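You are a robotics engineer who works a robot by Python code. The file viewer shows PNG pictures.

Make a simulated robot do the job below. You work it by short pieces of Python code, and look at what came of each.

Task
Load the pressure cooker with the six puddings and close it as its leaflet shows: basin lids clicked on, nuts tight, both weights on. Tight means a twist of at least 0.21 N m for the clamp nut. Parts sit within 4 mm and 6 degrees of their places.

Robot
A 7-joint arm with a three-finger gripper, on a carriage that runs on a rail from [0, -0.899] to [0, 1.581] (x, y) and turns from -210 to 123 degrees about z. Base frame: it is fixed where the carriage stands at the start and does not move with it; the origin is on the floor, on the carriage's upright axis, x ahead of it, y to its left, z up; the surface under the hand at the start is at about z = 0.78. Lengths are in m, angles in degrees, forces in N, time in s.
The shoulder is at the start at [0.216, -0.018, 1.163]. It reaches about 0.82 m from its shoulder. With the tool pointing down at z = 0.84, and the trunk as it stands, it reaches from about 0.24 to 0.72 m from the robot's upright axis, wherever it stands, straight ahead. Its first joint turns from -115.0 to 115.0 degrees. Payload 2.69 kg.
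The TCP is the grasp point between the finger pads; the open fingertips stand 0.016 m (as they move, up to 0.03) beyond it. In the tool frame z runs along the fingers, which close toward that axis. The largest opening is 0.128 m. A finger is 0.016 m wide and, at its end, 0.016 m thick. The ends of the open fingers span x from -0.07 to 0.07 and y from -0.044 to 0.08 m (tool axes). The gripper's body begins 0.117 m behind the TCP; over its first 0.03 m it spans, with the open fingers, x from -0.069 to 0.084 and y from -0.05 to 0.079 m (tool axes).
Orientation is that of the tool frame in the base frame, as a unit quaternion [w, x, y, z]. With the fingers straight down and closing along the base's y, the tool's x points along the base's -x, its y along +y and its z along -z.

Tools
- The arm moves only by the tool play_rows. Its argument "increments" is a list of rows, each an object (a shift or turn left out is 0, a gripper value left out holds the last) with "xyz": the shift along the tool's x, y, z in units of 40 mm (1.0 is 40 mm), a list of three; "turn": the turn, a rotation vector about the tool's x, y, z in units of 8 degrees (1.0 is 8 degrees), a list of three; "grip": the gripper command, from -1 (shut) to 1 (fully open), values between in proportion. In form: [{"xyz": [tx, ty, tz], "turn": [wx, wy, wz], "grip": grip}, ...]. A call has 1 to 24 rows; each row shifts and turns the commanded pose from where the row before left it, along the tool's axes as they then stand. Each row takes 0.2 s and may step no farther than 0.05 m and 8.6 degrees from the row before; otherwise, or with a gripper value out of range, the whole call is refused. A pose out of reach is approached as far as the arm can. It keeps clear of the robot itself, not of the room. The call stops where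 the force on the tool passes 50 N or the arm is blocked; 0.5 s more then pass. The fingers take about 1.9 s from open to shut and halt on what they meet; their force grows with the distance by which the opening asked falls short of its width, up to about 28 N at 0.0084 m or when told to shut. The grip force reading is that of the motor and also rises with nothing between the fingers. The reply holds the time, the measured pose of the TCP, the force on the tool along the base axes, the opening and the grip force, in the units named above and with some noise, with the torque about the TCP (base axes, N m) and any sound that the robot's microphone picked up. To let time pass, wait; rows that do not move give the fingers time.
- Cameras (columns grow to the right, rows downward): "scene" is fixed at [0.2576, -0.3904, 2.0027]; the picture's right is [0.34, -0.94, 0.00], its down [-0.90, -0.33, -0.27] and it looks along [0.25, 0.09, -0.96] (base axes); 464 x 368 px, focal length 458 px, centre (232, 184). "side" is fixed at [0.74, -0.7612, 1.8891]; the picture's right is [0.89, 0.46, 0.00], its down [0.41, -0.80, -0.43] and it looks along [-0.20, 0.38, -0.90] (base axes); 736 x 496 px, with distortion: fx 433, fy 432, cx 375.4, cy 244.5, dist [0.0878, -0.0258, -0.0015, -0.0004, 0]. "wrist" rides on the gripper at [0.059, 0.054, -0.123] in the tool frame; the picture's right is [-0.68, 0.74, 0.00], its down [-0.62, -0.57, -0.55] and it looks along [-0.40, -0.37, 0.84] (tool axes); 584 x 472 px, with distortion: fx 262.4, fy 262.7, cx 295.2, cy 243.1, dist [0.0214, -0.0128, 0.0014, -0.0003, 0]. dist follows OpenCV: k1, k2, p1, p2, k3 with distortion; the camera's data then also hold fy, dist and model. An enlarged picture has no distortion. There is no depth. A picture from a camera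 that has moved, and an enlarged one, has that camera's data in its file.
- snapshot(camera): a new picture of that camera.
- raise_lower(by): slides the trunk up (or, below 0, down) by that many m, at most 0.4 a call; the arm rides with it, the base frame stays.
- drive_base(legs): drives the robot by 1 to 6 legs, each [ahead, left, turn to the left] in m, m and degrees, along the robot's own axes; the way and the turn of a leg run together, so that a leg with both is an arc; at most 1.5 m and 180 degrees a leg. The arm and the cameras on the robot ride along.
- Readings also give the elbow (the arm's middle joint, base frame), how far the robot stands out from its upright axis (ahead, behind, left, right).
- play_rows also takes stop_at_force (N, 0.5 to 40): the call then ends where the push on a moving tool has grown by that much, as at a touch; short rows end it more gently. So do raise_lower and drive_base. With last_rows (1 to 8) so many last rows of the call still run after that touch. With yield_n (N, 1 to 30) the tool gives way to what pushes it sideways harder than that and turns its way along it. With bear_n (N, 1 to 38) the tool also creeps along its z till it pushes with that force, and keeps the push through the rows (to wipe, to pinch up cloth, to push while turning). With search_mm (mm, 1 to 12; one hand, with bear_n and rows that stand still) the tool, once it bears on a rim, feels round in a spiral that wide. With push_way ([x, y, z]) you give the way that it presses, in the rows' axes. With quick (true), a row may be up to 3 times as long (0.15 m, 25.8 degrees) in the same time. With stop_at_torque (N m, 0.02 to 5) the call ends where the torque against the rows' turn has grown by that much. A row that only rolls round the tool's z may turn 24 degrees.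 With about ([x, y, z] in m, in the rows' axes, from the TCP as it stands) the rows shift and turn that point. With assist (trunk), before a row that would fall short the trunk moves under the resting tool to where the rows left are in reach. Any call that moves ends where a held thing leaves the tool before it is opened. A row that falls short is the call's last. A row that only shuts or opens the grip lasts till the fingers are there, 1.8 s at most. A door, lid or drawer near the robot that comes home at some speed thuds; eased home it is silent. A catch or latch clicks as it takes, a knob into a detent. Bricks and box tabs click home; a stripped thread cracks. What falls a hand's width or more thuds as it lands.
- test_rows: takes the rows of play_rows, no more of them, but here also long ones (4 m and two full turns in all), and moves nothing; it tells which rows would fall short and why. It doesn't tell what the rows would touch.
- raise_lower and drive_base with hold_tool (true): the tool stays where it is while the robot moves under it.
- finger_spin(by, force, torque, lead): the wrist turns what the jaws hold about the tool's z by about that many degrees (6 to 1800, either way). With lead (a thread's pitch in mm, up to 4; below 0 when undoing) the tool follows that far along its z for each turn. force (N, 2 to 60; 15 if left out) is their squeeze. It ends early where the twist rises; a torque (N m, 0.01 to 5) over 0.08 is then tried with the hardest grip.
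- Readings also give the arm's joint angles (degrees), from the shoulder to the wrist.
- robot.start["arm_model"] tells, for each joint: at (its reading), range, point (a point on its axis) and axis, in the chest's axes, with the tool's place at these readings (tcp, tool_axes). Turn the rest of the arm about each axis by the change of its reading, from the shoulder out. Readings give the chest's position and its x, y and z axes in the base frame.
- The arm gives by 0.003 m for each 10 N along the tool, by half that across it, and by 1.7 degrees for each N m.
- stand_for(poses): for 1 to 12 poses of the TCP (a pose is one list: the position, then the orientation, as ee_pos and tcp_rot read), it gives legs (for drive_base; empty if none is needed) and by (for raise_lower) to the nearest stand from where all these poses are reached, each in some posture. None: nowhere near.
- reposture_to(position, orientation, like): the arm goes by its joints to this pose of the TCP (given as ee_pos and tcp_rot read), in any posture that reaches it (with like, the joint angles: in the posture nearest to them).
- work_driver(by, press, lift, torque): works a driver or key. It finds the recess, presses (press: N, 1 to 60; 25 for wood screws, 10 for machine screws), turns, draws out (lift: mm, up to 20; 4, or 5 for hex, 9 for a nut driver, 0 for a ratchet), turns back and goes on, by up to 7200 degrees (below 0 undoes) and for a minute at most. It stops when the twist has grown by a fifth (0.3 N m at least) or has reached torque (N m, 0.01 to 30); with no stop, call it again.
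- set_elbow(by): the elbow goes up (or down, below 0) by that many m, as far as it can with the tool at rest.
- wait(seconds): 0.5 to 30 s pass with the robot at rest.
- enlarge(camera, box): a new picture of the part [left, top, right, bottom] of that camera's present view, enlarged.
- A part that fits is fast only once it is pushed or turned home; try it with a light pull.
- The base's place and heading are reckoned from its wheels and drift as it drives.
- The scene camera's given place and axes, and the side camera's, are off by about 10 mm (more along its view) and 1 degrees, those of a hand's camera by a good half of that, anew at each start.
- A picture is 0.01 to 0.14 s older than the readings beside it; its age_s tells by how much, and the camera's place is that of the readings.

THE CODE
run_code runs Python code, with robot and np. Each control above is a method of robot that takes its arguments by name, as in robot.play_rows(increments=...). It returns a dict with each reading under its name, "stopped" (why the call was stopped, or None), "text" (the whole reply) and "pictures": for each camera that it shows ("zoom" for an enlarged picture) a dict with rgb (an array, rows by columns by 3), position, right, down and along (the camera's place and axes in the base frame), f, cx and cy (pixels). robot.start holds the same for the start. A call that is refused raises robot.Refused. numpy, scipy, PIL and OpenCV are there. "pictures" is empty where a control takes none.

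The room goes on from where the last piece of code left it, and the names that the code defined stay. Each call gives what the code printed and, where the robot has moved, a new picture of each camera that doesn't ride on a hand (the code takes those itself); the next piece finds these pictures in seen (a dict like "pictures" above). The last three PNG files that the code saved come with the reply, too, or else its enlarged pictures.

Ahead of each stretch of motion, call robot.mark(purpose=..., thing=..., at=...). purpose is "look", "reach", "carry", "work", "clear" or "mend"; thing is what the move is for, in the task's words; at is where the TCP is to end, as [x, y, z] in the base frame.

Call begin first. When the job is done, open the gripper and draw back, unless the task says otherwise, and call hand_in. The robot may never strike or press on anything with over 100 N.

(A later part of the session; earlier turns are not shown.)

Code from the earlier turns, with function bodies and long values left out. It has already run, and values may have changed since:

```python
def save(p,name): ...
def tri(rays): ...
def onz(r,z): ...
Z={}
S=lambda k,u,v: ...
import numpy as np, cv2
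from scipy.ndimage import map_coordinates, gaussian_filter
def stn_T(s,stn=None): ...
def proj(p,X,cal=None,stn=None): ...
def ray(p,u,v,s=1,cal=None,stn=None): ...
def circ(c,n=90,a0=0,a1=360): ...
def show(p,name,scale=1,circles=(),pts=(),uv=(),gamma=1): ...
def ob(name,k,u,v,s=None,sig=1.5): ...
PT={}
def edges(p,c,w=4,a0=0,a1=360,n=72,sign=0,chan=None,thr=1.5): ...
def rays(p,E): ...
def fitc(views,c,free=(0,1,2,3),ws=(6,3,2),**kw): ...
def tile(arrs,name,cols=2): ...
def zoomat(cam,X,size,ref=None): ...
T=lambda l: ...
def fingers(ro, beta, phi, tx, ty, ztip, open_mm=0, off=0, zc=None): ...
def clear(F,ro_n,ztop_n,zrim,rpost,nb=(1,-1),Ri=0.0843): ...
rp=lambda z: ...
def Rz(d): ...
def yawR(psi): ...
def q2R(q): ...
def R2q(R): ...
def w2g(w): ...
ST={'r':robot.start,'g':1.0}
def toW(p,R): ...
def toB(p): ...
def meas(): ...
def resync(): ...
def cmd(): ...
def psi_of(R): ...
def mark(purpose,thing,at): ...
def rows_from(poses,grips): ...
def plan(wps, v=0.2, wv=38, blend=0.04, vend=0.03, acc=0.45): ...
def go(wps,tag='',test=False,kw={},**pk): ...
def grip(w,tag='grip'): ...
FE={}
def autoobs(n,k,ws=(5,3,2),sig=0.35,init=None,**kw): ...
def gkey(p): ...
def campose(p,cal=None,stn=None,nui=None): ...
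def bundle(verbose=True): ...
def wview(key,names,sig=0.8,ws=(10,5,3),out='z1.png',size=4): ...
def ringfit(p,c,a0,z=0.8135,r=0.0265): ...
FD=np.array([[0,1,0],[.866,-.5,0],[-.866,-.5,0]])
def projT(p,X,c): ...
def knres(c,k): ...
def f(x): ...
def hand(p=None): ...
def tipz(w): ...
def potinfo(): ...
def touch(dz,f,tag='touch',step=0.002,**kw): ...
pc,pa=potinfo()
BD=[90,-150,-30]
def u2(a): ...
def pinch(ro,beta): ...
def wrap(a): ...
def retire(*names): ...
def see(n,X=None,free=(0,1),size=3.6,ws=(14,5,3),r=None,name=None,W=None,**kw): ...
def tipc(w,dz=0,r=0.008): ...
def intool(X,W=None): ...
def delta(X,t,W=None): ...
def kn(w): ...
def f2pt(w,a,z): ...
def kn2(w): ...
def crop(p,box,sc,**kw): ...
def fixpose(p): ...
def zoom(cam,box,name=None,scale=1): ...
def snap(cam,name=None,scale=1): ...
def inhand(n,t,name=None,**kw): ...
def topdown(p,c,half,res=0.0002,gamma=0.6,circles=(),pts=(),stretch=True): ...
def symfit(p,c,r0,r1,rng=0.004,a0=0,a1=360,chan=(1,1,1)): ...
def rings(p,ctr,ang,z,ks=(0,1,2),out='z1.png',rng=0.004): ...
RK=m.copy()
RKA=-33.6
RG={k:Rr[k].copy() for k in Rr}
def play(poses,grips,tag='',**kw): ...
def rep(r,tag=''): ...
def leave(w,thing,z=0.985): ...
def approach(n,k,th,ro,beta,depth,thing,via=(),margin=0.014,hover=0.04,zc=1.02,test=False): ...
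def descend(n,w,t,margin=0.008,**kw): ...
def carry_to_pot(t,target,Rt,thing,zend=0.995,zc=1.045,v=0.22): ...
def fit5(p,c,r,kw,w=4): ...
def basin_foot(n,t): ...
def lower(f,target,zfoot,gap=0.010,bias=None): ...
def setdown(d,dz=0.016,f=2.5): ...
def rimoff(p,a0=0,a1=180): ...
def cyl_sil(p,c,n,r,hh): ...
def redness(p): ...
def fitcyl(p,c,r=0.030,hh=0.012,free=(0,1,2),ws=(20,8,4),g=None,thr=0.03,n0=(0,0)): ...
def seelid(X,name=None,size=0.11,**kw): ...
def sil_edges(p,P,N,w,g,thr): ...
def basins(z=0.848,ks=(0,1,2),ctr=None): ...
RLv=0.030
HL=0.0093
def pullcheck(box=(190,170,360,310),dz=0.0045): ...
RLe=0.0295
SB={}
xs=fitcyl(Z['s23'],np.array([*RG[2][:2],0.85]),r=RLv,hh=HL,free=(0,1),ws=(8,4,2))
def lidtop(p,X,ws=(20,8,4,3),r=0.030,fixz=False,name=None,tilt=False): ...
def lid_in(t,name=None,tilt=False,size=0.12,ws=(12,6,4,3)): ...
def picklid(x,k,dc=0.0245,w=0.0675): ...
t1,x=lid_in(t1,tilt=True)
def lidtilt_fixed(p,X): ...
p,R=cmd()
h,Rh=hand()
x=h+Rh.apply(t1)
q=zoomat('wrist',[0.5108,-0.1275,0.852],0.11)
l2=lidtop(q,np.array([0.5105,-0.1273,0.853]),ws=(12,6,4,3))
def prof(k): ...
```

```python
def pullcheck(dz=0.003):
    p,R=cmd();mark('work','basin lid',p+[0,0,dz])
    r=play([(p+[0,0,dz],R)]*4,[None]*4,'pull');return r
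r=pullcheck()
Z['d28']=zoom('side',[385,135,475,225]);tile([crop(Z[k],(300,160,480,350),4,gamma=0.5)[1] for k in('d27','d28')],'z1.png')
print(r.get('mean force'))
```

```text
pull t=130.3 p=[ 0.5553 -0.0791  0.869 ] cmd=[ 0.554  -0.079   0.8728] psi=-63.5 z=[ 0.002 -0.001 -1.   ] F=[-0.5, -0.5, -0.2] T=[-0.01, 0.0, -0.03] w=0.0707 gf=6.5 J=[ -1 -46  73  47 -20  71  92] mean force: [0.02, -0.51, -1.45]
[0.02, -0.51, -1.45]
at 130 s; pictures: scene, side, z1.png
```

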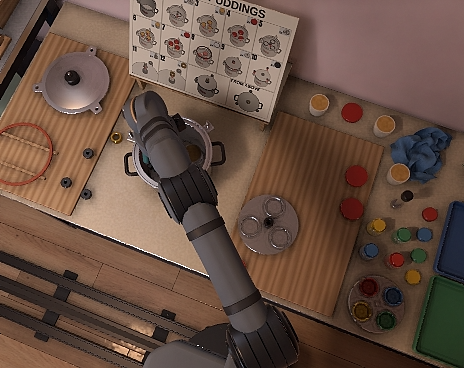

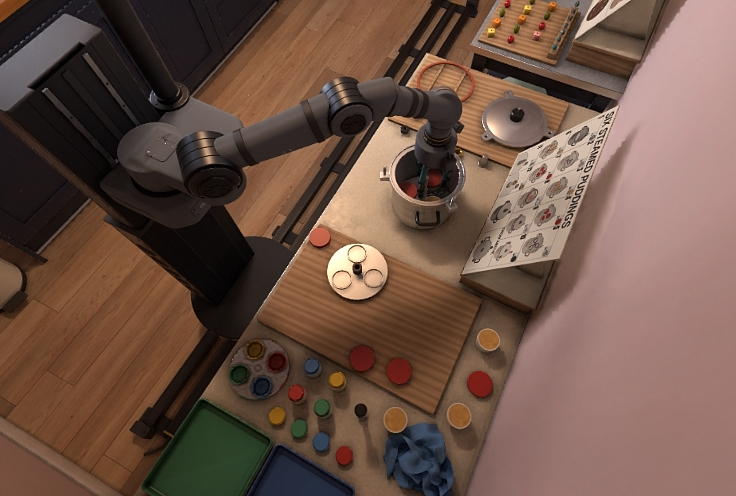

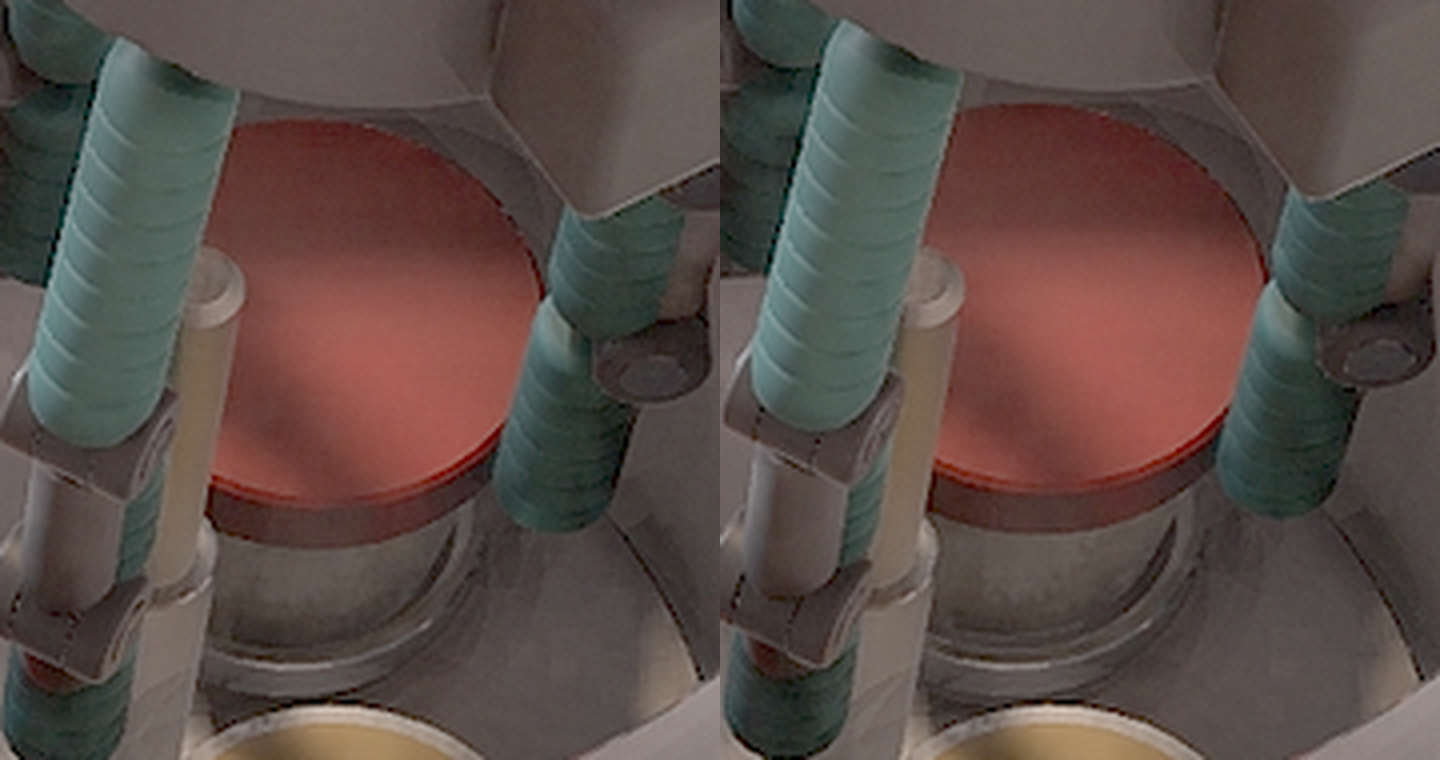

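```python
p,R=cmd();play([(p+[0,0,-0.0035],R)],[None])
leave(0.077,'basin lid')
wl,tl=approach('l6',1,RKA+180,RLe,-5,0.009,'basin lid',hover=0.03)
q=zoomat('wrist',PT['l6']+[0,0.002,0.006],0.12);x=lidtop(q,PT['l6']+[0,0.002,0.006],name='z1.png');print(intool(x).round(4))
t=-0.0240*FD[1]+[0,0,0.0150];d=delta(x,t);p,R=cmd();mark('reach','basin lid',p+d)
go([dict(p=p+d*[1,1,0.4],b=0.005),dict(p=p+d,w=0.079)],v=0.08)
t1,x=lid_in(t,'z2.png');print(t)
Z['s29']=zoom('scene',[135,118,213,190]);show(Z['s29'],'z3.png',2,gamma=0.7)
SB[0],e,_=fitc([(Z['s29'],)],[*RG[0][:2],0.848,0.0245],free=(0,1),ws=(8,4,2),**FE['b1']['kw']);print(SB[0].round(4),e)
SL={k:fitcyl(Z['s29'],np.array([*RG[k][:2],0.851]),r=RLv,hh=HL,free=(0,1),ws=(8,4,2)) for k in(1,2)}
```

```text
t=130.8 p=[ 0.5558 -0.0792  0.8644] cmd=[ 0.554  -0.079   0.8693] psi=-63.5 z=[ 0.002 -0.001 -1.   ] F=[-0.4, -0.1, -1.0] T=[-0.04, -0.02, 0.0] w=0.0707 gf=7.1 J=[ -2 -46  73  47 -20  71  92] 
grip t=131.4 p=[ 0.5559 -0.0797  0.8674] cmd=[ 0.554  -0.079   0.8693] psi=-63.5 z=[ 0.002 -0.001 -1.   ] F=[0.2, -0.4, 0.1] T=[0.01, 0.02, -0.01] w=0.0768 gf=0.1 J=[ -2 -46  73  47 -20  71  92] mean force: [-0.15, -0.36, -0.51]
 t=132.7 p=[ 0.5558 -0.0807  0.9468] cmd=[ 0.554 -0.079  0.95 ] psi=-63.5 z=[ 0.003  0.001 -1.   ] F=[-0.5, 0.4, 0.7] T=[-0.05, 0.01, 0.02] w=0.0768 gf=0.0 J=[ -3 -44  63  49 -23  80  88] 
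 t=135.8 p=[ 0.3288 -0.3364  0.8489] cmd=[ 0.329  -0.3369  0.8516] psi=-63.5 z=[ 0.003  0.001 -1.   ] F=[-0.2, 0.0, 0.0] T=[0.0, 0.01, 0.01] w=0.0833 gf=0.1 J=[  57 -111   47  122   -4   12  115] 
  lid [ 0.3491 -0.3487  0.8086] d [-0.6 -0.1  0.7] tilt [0. 0.] e 0.059 120
[-0.0195  0.0128  0.043 ]
 t=136.9 p=[ 0.3309 -0.3351  0.8211] cmd=[ 0.3291 -0.3354  0.8236] psi=-63.5 z=[ 0.001  0.002 -1.   ] F=[0.6, -0.3, -0.4] T=[0.01, 0.0, 0.02] w=0.0786 gf=0.0 J=[  59 -113   53  118   -3    9  116] 
  lid [ 0.3488 -0.3491  0.807 ] d [-0.3 -0.3 -1.5] tilt [0. 0.] e 0.061 103
   in tool [-0.021   0.0116  0.0165] dc 0.024
[-0.020784  0.012     0.015   ]
[ 0.5947 -0.1327  0.848   0.0245] 0.021489142384681706
  cyl [ 0.5562 -0.0565  0.851 ] d [-1.6 -1.6  0. ] tilt [0. 0.] r,h [0.03   0.0093] e 0.16 99
  cyl [ 0.5107 -0.1277  0.851 ] d [ 0.4 -1.3  0. ] tilt [0. 0.] r,h [0.03   0.0093] e 0.138 79
at 137 s; pictures: scene, side, z1.png, z2.png, z3.png
```

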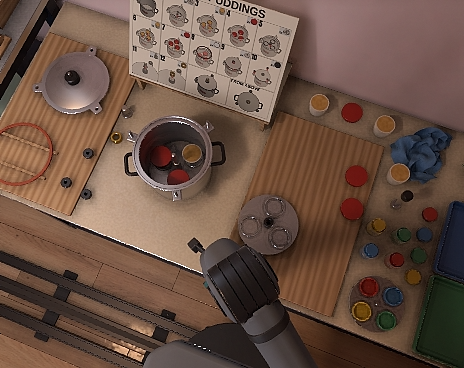

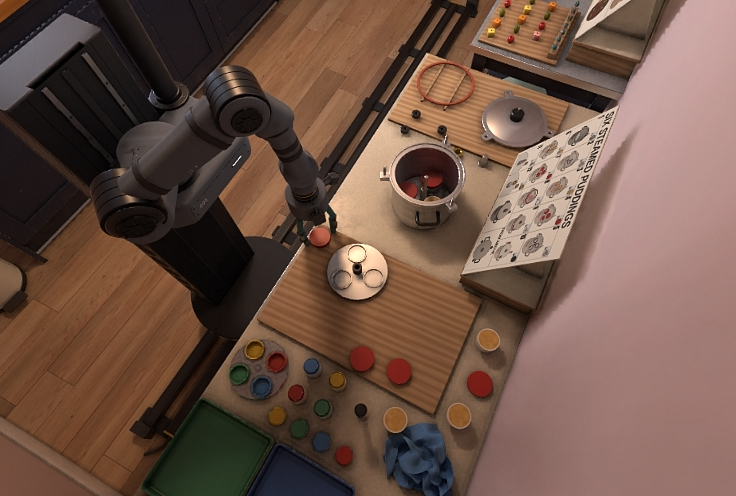

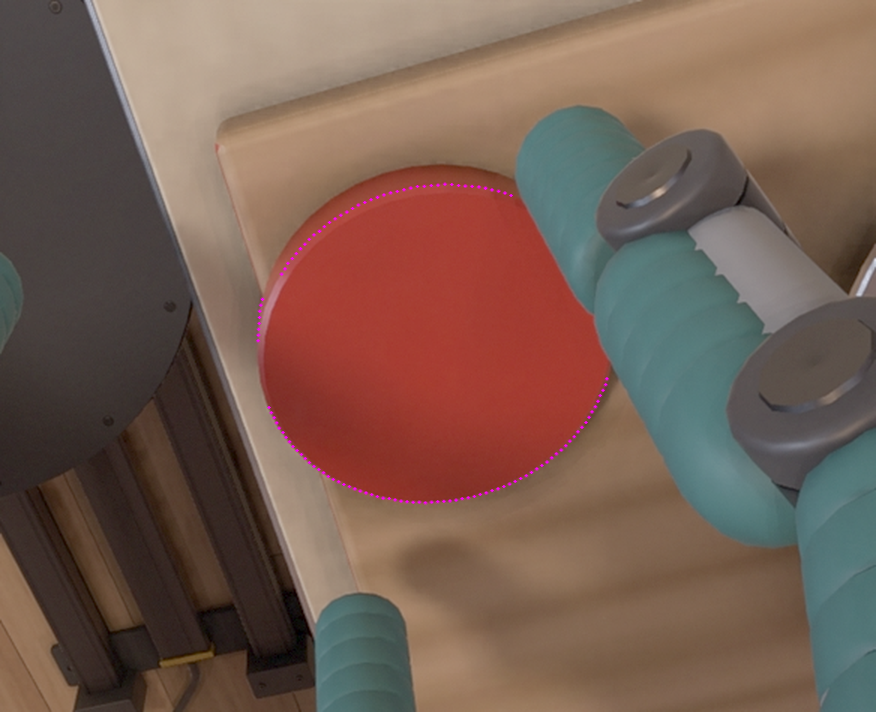

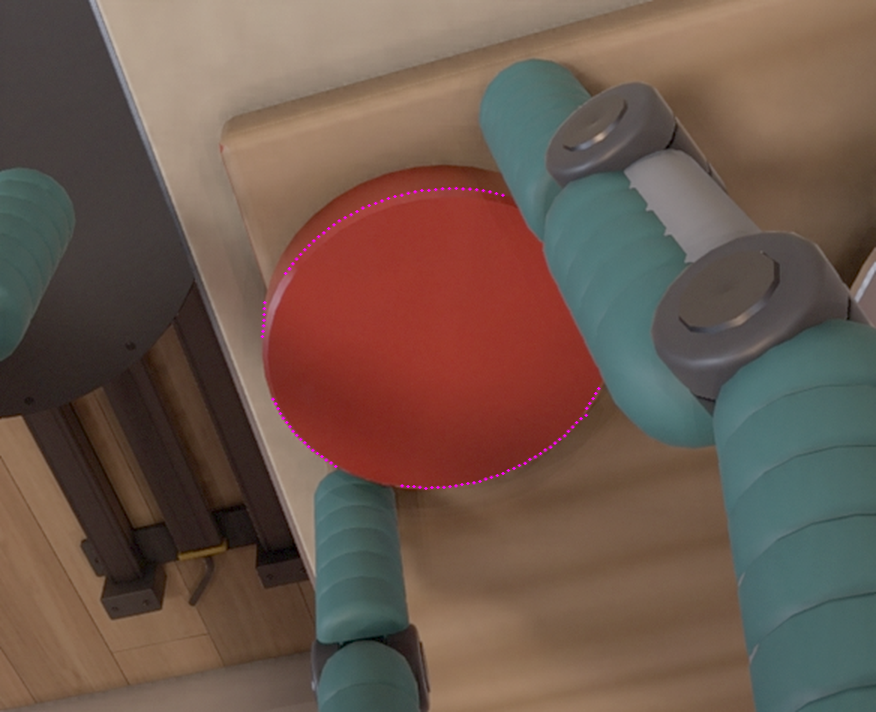

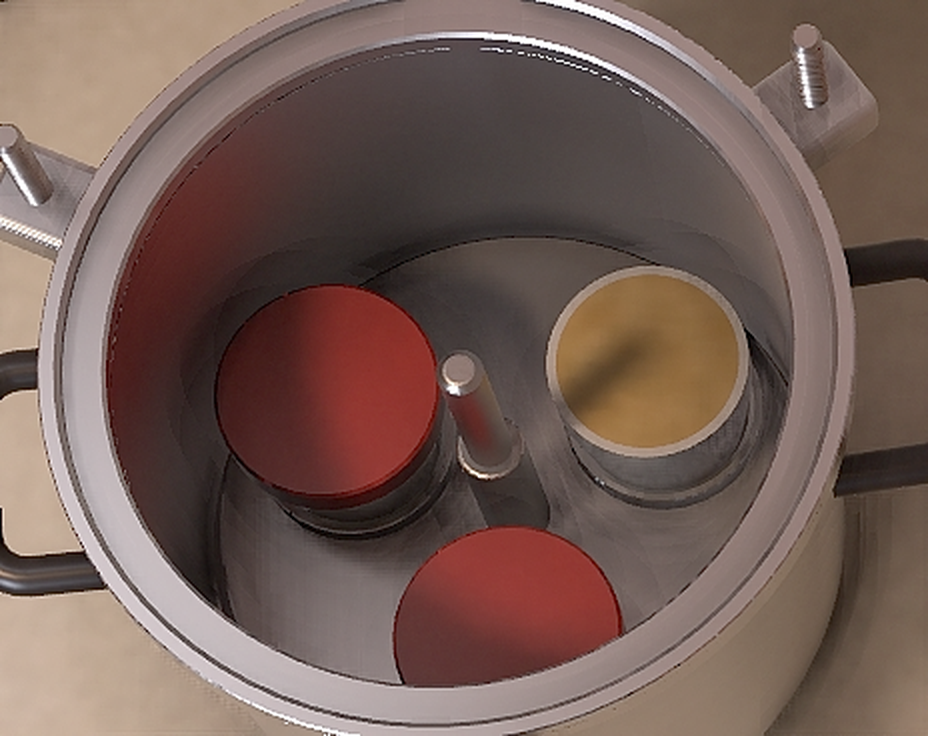

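```python
p,R=cmd();play([(p+[0,0,-0.001],R)],[w2g(0.0675)]);grip(0.0675)
t1,x=lid_in(t,tilt=True);retire('l6')
assert ST['r']['gripper_force']>3
Rt=yawR(wrap(RKA+180-BD[1]))
tg=np.array([0.5947,-0.1318,0.851]);tp=tg-Rt.apply(t1);mark('carry','basin lid',tp);tp[2]=0;p,R=cmd()
go([dict(p=p+[0,0,0.03],b=0.015,v=0.1),dict(p=[p[0]+0.04,p[1]+0.0,1.02],b=0.06),dict(p=tp+[0,0,1.02],R=Rt,b=0.03),dict(p=tp+[0,0,0.93])],v=0.2)
t1,x=lid_in(t1,tilt=True)
b0=see('b4',X=[0.5947,-0.1318,0.850],free=(0,1,2));A=[ST['img']]
def seelid2(X,ws=(12,6,4,3),**kw):
    q=zoomat('wrist',X,0.11);return lidtop(q,np.array(X),ws=ws,**kw)
l1=seelid2([0.556,-0.0555,0.854]);A.append(ST['img']);l2=seelid2([0.5105,-0.127,0.854]);A.append(ST['img'])
print('b0-l1',(b0[:3]-l1).round(4),'scene',(SB[0][:2]-SL[1][:2]).round(4),'b0-l2',(b0[:3]-l2).round(4),(SB[0][:2]-SL[2][:2]).round(4))
tile(A,'z1.png',3)
```

```text
t=137.7 p=[ 0.3296 -0.3352  0.8193] cmd=[ 0.3291 -0.3354  0.8226] psi=-63.5 z=[ 0.003 -0.002 -1.   ] F=[0.3, -1.3, 3.1] T=[-0.04, -0.08, -0.04] w=0.0709 gf=8.1 J=[  59 -113   53  118   -4    9  117] 
grip t=138.0 p=[ 0.3296 -0.3353  0.8193] cmd=[ 0.3291 -0.3354  0.8226] psi=-63.5 z=[ 0.003 -0.002 -1.   ] F=[0.8, 0.6, 3.6] T=[-0.06, -0.06, 0.0] w=0.0709 gf=7.7 J=[  59 -113   53  118   -4    9  117] mean force: [0.05, -0.46, 2.97]
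  lid [ 0.3491 -0.3481  0.8071] d [-0.   0.7 -0.5] tilt [-0.  -0.2] e 0.049 87
   in tool [-0.0202  0.0123  0.0155] dc 0.0236
 t=141.8 p=[ 0.5765 -0.1166  0.9252] cmd=[ 0.5747 -0.1192  0.93  ] psi=-63.5 z=[ 0.003 -0.002 -1.   ] F=[0.9, -0.2, -0.8] T=[-0.01, 0.01, 0.03] w=0.0707 gf=7.8 J=[  2 -45  64  52 -21  76  86] 
  lid [ 0.5947 -0.1313  0.9154] d [-0.   0.5  0.9] tilt [ 0.7 -0.5] e 0.055 89
   in tool [-0.0197  0.0124  0.0146] dc 0.0233
 see b4 [ 0.5938 -0.1336  0.8516  0.0245] d [-0.9 -1.8  1.6] e 0.01 26
  lid [ 0.5556 -0.0574  0.8549] d [-0.4 -1.9  0.9] tilt [0. 0.] e 0.062 146
  lid [ 0.5099 -0.1281  0.8548] d [-0.6 -1.1  0.8] tilt [0. 0.] e 0.056 90
b0-l1 [ 0.0382 -0.0762 -0.0033] scene [ 0.0384 -0.0762] b0-l2 [ 0.0838 -0.0055 -0.0032] [ 0.0839 -0.005 ]
at 142 s; pictures: scene, side
```

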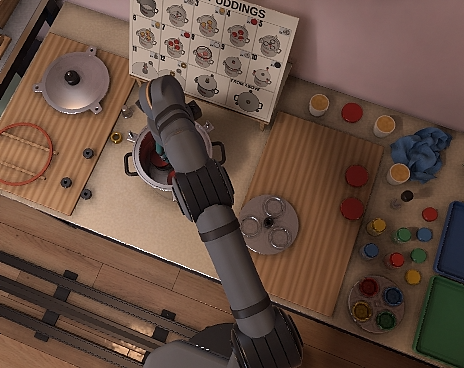

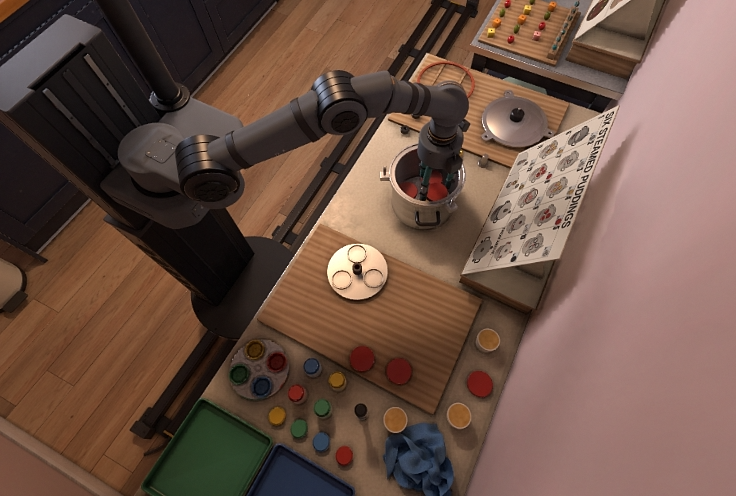

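```python
t1=np.array([-0.0200,0.0123,0.015]);p,R=cmd()
tp=np.array([*b0[:2],b0[2]+0.016])-R.apply(t1)
go([dict(p=[*tp[:2],p[2]-0.015],b=0.005),dict(p=tp)],v=0.10)
t2,x=lid_in(t1,tilt=True)
l1=seelid2(l1);l2=seelid2(l2)
tgs=np.array([l1[:2]+[0.0383,-0.0762],l2[:2]+[0.0838,-0.0053]]);h,Rh=hand();xl=h+Rh.apply((t1+t2)/2)
d=0.7*tgs[0]+0.3*tgs[1]-xl[:2];print(tgs.round(4),xl.round(4),d.round(4))
if np.linalg.norm(d)<0.003:
    mark('work','basin lid',cmd()[0]+[*d,-0.013])
    r=setdown(d,dz=0.024,f=4)
    t3,x=lid_in(t2,'z1.png',tilt=True);l1=seelid2(l1);print('above',x[2]-l1[2],'rel',(x[:2]-l1[:2]-[0.0383,-0.0762]).round(4))
```

```text
t=142.8 p=[ 0.5745 -0.1189  0.8788] cmd=[ 0.5739 -0.1212  0.8826] psi=-63.5 z=[ 0.003  0.001 -1.   ] F=[1.0, 0.3, -0.2] T=[-0.03, 0.0, 0.02] w=0.0707 gf=8.1 J=[  4 -49  70  50 -19  70  89] 
  lid [ 0.5938 -0.1339  0.8669] d [-0.  -0.3 -0.7] tilt [0.5 0.1] e 0.06 97
   in tool [-0.0203  0.0121  0.0157] dc 0.0236
  lid [ 0.5557 -0.0566  0.855 ] d [0.1 0.8 0.1] tilt [0. 0.] e 0.067 133
  lid [ 0.51   -0.1273  0.8549] d [0.1 0.8 0.1] tilt [0. 0.] e 0.097 54
[[ 0.594  -0.1328]
 [ 0.5938 -0.1326]] [ 0.5938 -0.1338  0.8673] [0.0001 0.001 ]
touch t=145.1 p=[ 0.5747 -0.1202  0.866 ] cmd=[ 0.574  -0.1201  0.8698] psi=-63.5 z=[ 0.004 -0.    -1.   ] F=[1.0, 0.1, 0.3] T=[0.02, -0.04, -0.01] w=0.0707 gf=7.5 J=[  4 -49  72  50 -19  68  89] heard: snap | stopped in row 9: the force on the tool changed by as much as was asked; the commanded pose now lies on the row's line, as far along as the tool got
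  lid [ 0.594  -0.1329  0.8542] d [ 0.1 -0.   0.1] tilt [0.6 0. ] e 0.06 98
   in tool [-0.0203  0.0122  0.0155] dc 0.0237
  lid [ 0.556  -0.0563  0.8545] d [ 0.4  0.3 -0.5] tilt [0. 0.] e 0.092 142
above -0.0002106121391467486 rel [-0.0003 -0.0004]
at 145 s; pictures: scene, side, z1.png
```

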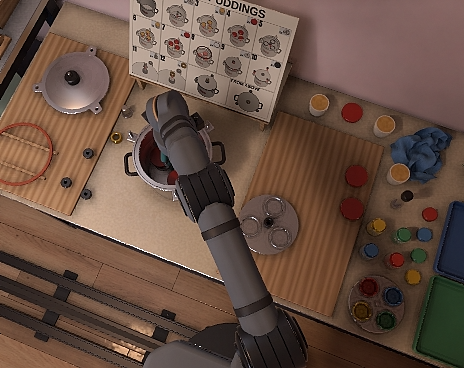

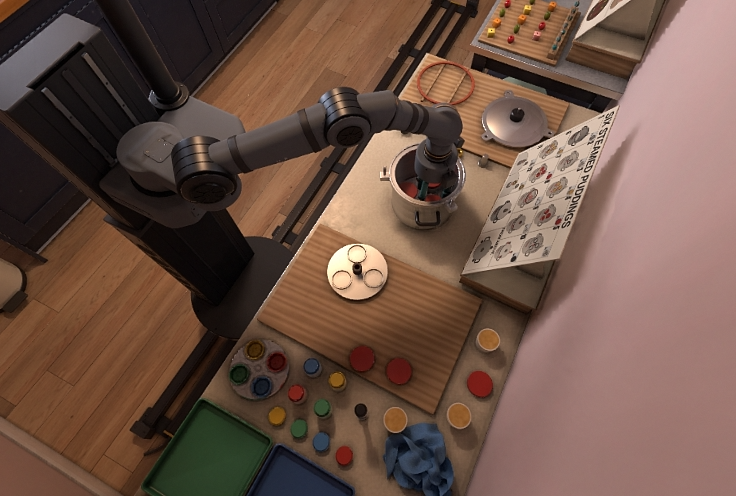

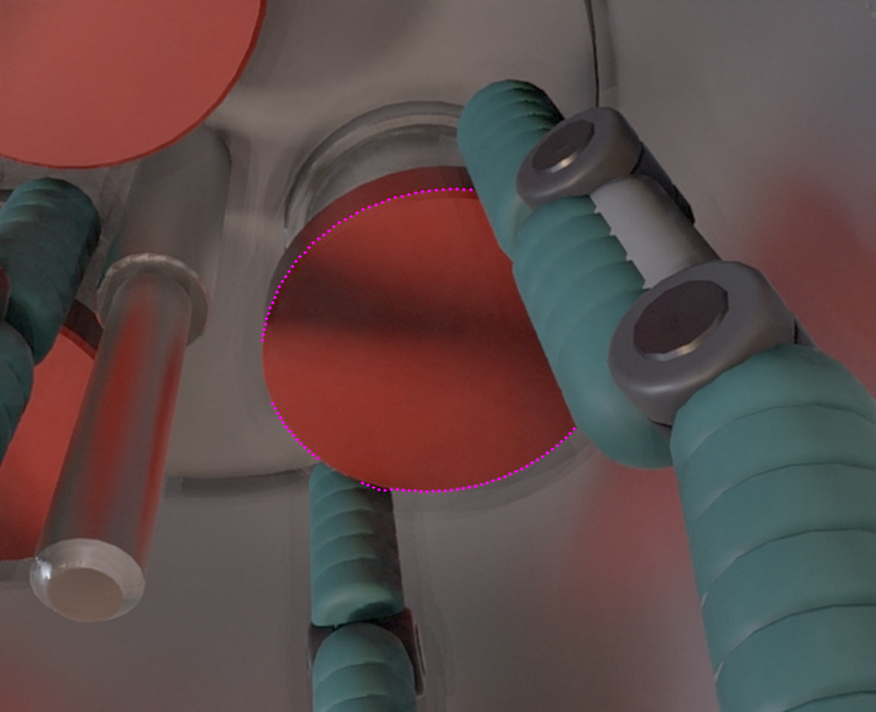

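```python
r=pullcheck();assert r['mean force'][2]<-0.6
p,R=cmd();play([(p+[0,0,-0.003],R)],[None])
leave(0.077,'basin lid',z=1.02)
Z['w30']=snap('wrist');Z['w30p']=zoomat('wrist',[*RK[:2],0.922],0.05,Z['w30']);Z['w30o']=zoom('wrist',[110,0,500,330])
ST['cmd'][0][2]-=0.002
g=np.array([*PT['hub'][:2],0.815+tipz(0.025)]);mark('reach','upper rack',g);p,R=cmd()
go([dict(p=[*p[:2],1.03],b=0.03),dict(p=[p[0]-0.03,p[1]-0.15,1.02],R=yawR(-48),w=0.042,b=0.08),dict(p=g+[0,0,0.085],R=yawR(-30.5),b=0.03),dict(p=g+[0,0,0.04])],v=0.22)
Z['w31']=snap('wrist');Z['w31h']=zoomat('wrist',PT['hub'],0.06,Z['w31']);Z['w31r']=zoomat('wrist',PT['rk2'],0.2,Z['w31'])
show(Z['w30p'],'z3.png',1.5,pts=[[*RK[:2],0.922]],gamma=0.7)
c,e,E=fitc([(Z['w31h'],)],[*PT['hub'][:2],0.833,0.0125],free=(0,1),ws=(25,8,4));print(c.round(4),e)
show(Z['w31h'],'z1.png',1.5,[c],gamma=0.5)
Rr=rings(Z['w31r'],np.array([*c[:2],0]),-0.5,0.811,out='z2.png');m=np.mean(list(Rr.values()),0);print(m.round(4),[(np.degrees(np.arctan2(*(Rr[k]-m)[1::-1])).round(1),np.linalg.norm(Rr[k]-m).round(4)) for k in Rr])
```

```text
pull t=146.0 p=[ 0.5751 -0.1193  0.8682] cmd=[ 0.574  -0.1201  0.8728] psi=-63.5 z=[ 0.002 -0.001 -1.   ] F=[-0.2, -0.7, -1.2] T=[0.01, 0.07, 0.06] w=0.0707 gf=7.5 J=[  4 -48  72  50 -19  69  89] mean force: [-0.08, -0.06, -1.09]
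 t=146.5 p=[ 0.5752 -0.1198  0.8651] cmd=[ 0.574  -0.1201  0.8698] psi=-63.5 z=[ 0.002 -0.001 -1.   ] F=[0.0, 0.1, -0.5] T=[0.05, -0.03, 0.0] w=0.0707 gf=7.7 J=[  4 -48  72  50 -19  68  89] 
grip t=147.0 p=[ 0.5752 -0.1198  0.8651] cmd=[ 0.574  -0.1201  0.8698] psi=-63.5 z=[ 0.003  0.001 -1.   ] F=[0.8, -0.8, 0.3] T=[0.04, 0.0, -0.04] w=0.0773 gf=0.0 J=[  4 -49  72  50 -19  68  89] mean force: [0.0, -0.16, 0.08]
 t=148.5 p=[ 0.5762 -0.1195  0.9805] cmd=[ 0.574  -0.1201  0.985 ] psi=-63.6 z=[ 0.001  0.002 -1.   ] F=[0.4, 0.6, 0.3] T=[0.05, -0.03, 0.01] w=0.0773 gf=0.1 J=[  1 -44  58  52 -24  83  83] 
 t=151.2 p=[ 0.4938 -0.3925  0.8817] cmd=[ 0.4939 -0.3923  0.8844] psi=-30.5 z=[ 0.002  0.001 -1.   ] F=[0.1, 0.9, -0.2] T=[-0.01, 0.04, 0.01] w=0.0421 gf=0.1 J=[ 51 -80  48 103  -9  34  51] 
[ 0.4928 -0.3917  0.833   0.0125] 0.08433644354694306
 ring 0 [ 0.542 -0.392  0.811] [0.  0.1]
 ring 1 [ 0.4676 -0.349   0.811 ] [-0.9 -0.1]
 ring 2 [ 0.4657 -0.4336  0.811 ] [-2.1  0.5]
[ 0.4918 -0.3915  0.811 ] [(np.float64(-0.5), np.float64(0.0502)), (np.float64(119.6), np.float64(0.0489)), (np.float64(-121.8), np.float64(0.0495))]
at 151 s; pictures: scene, side, z3.png, z1.png, z2.png
```

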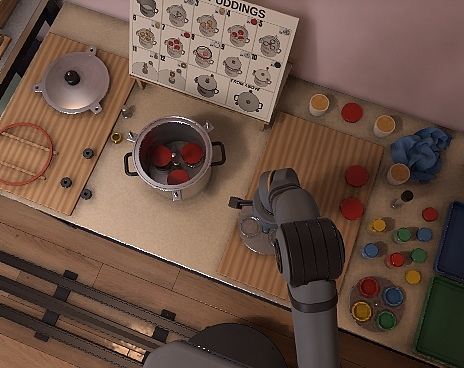

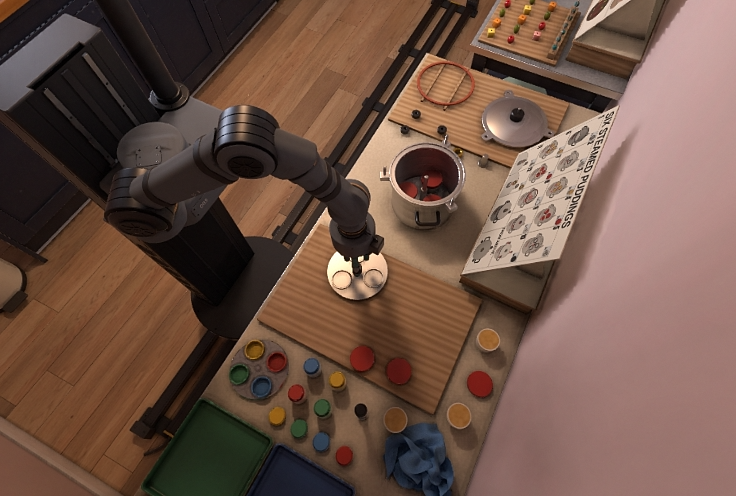

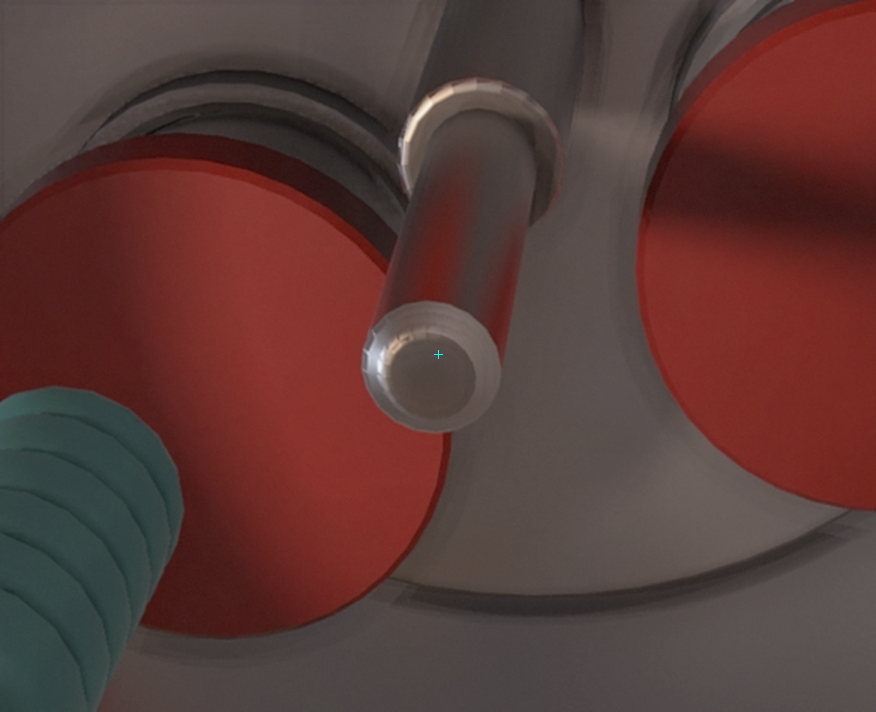

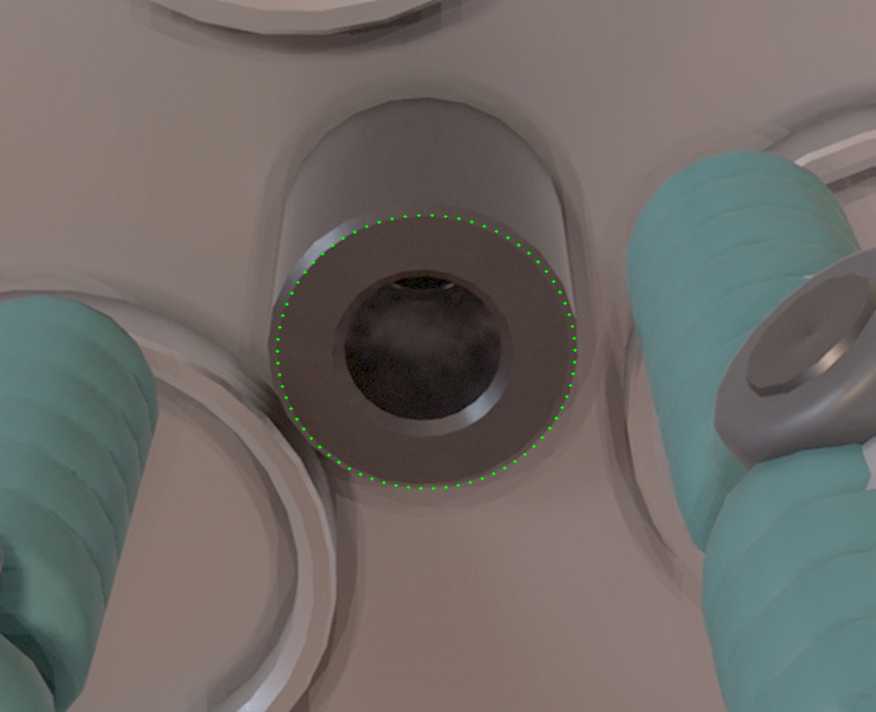

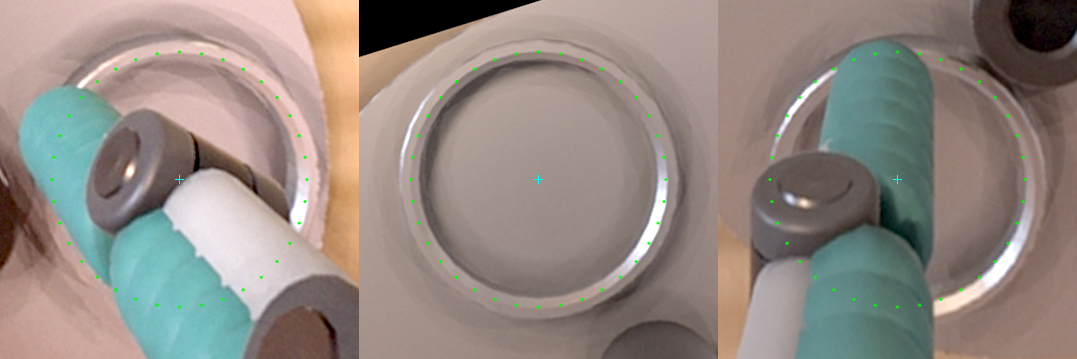

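```python
p,R=cmd();g=np.array([0.4925,-0.3913,0.8145+tipz(0.026)])
go([dict(p=[*g[:2],p[2]-0.015],b=0.005),dict(p=g,w=0.034)],v=0.09)
grip(0.0222)
retire('rk2','hub','r2a','r2b','r2c')
mark('carry','upper rack',[*RK[:2],0.90])
p,R=cmd();go([dict(p=p+[0,0,0.025])],v=0.08)
def rack_in(zp,name='z1.png'):
    h,Rh=hand();q=zoomat('wrist',h+[0,0,-zp],0.2);az=psi_of(Rh)+137.5
    c,e,E=fitc([(q,dict(a0=az-115,a1=az+115))],[*h[:2],h[2]-zp,0.0824],free=(0,1,2),ws=(12,6,3));print('plate',c.round(4),e,'in tool',intool(c).round(4))
    q2=zoom('wrist',[240,170,350,270]);tile([show(q,None,1.3,[c],gamma=0.7),show(q2,None,1.3,[[*h[:2],h[2]-0.0095,0.0125],[*h[:2],h[2]-0.0095,0.007]],gamma=0.5)],name);ST['last']=q2;return c
c=rack_in(0.039)
```

```text
t=152.1 p=[ 0.4931 -0.3911  0.8421] cmd=[ 0.4925 -0.3913  0.8439] psi=-30.5 z=[ 0.002 -0.001 -1.   ] F=[-0.8, -0.4, -0.1] T=[-0.01, 0.03, 0.0] w=0.0343 gf=0.0 J=[ 50 -80  54 101  -7  28  53] 
grip t=152.9 p=[ 0.4931 -0.3913  0.8422] cmd=[ 0.4925 -0.3913  0.8439] psi=-30.5 z=[ 0.002 -0.001 -1.   ] F=[-0.3, -0.5, 0.6] T=[0.01, -0.02, -0.03] w=0.0259 gf=10.9 J=[ 50 -80  54 101  -7  28  53] mean force: [-0.05, 0.07, -0.19]
 t=153.8 p=[ 0.4927 -0.3921  0.8675] cmd=[ 0.4925 -0.3913  0.8689] psi=-30.5 z=[ 0.001  0.002 -1.   ] F=[0.3, -0.4, -2.9] T=[0.01, 0.01, 0.01] w=0.0259 gf=11.2 J=[ 50 -79  50 103  -8  31  52] 
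plate [ 0.4919 -0.3915  0.8308  0.0824] 0.10717552589854795 in tool [ 0.0004 -0.0005  0.0381]
at 154 s; pictures: scene, side, z1.png
```

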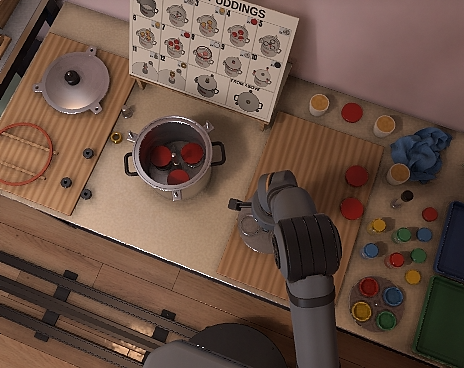

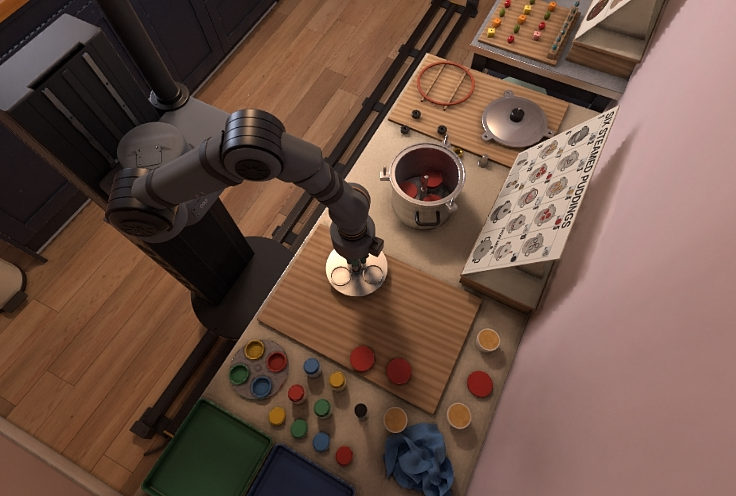

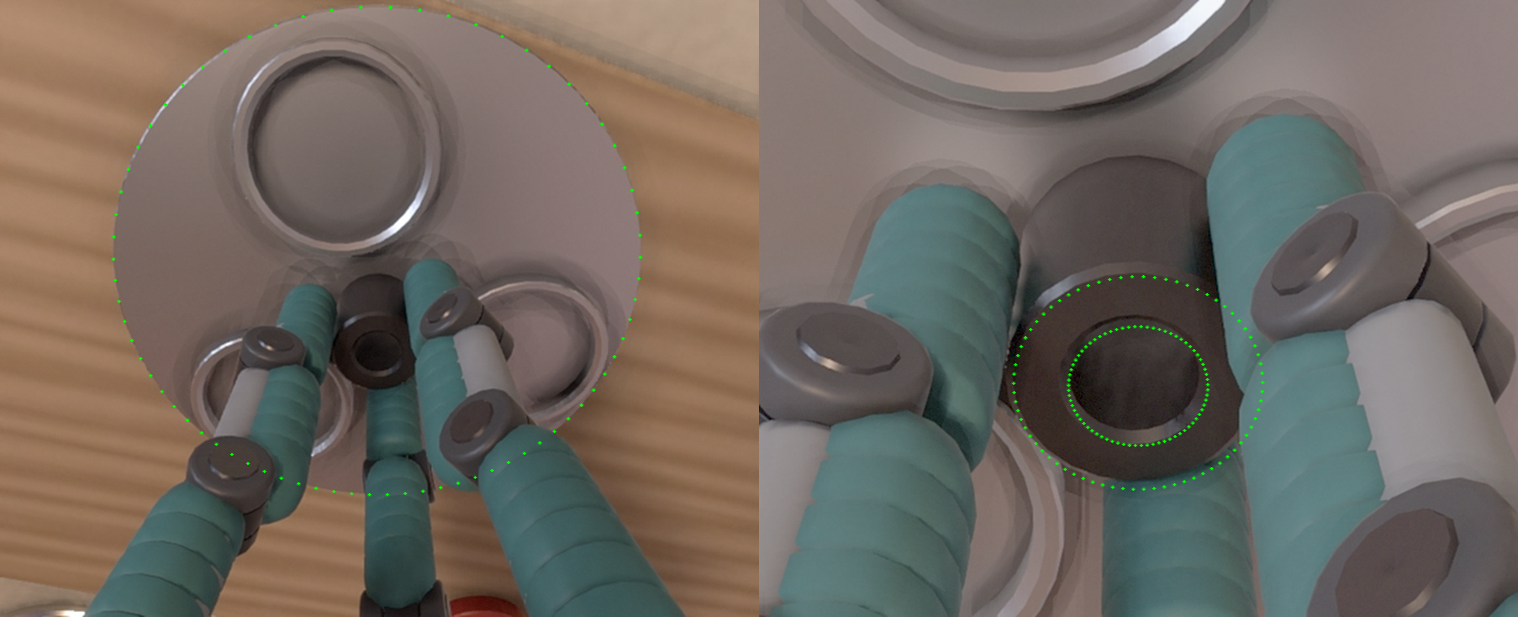

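```python
tr=intool(c)
Z['s32']=zoom('scene',[130,112,222,200]);Z['d32']=zoom('side',[375,130,485,230])
def disc(p,X,r,ws=(10,5,3),**kw):
    c,e,E=fitc([(p,)],[*X[:3],r],free=(0,1),ws=ws,**kw);return c
dw=rimoff(Z['w30o'],-10,190);pw=onz(ray(Z['w30p'],431,375,1.5),0.9245);print('wrist: post-pot',((pw[:2]-pc[:2]-dw)*1000).round(1))
tile([show(crop(Z['s32'],(0,0,464,368),1)[0],None,2,pts=[[*RK[:2],0.921]]+[PT[s] for s in('studA','studB','studC')])],'z2.png')
Rt=yawR(-30.5+(pa-1.0-(-0.3)));p,R=cmd()
go([dict(p=[p[0]+0.01,p[1]+0.05,1.045],b=0.07),dict(p=[*RK[:2],1.045],R=Rt,b=0.02),dict(p=[*RK[:2],0.992])],v=0.2)
c=rack_in(0.038,'z3.png')
Z['w33']=zoom('wrist',[90,0,510,340]);show(Z['w33'],'z1.png',2,pts=[PT[s] for s in('studA','studB','studC')],circles=[[*pc[:2],0.9295,0.086],[*pc[:2],0.935,0.1]],gamma=0.7)
```

```text
rim off [-1.6  0.4] 0.24 52
wrist: post-pot [ 0.8 -1.4]
 t=157.0 p=[ 0.5564 -0.1026  0.9902] cmd=[ 0.5547 -0.1044  0.992 ] psi=-62.9 z=[ 0.002 -0.004 -1.   ] F=[0.6, -1.2, -2.6] T=[-0.01, -0.01, 0.0] w=0.0259 gf=11.2 J=[  0 -46  56  52 -25  85  85] 
plate [ 0.5545 -0.1041  0.9543  0.0824] 0.16762784143176807 in tool [ 0.0003 -0.0001  0.0377]
at 157 s; pictures: scene, side, z2.png, z3.png, z1.png
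```

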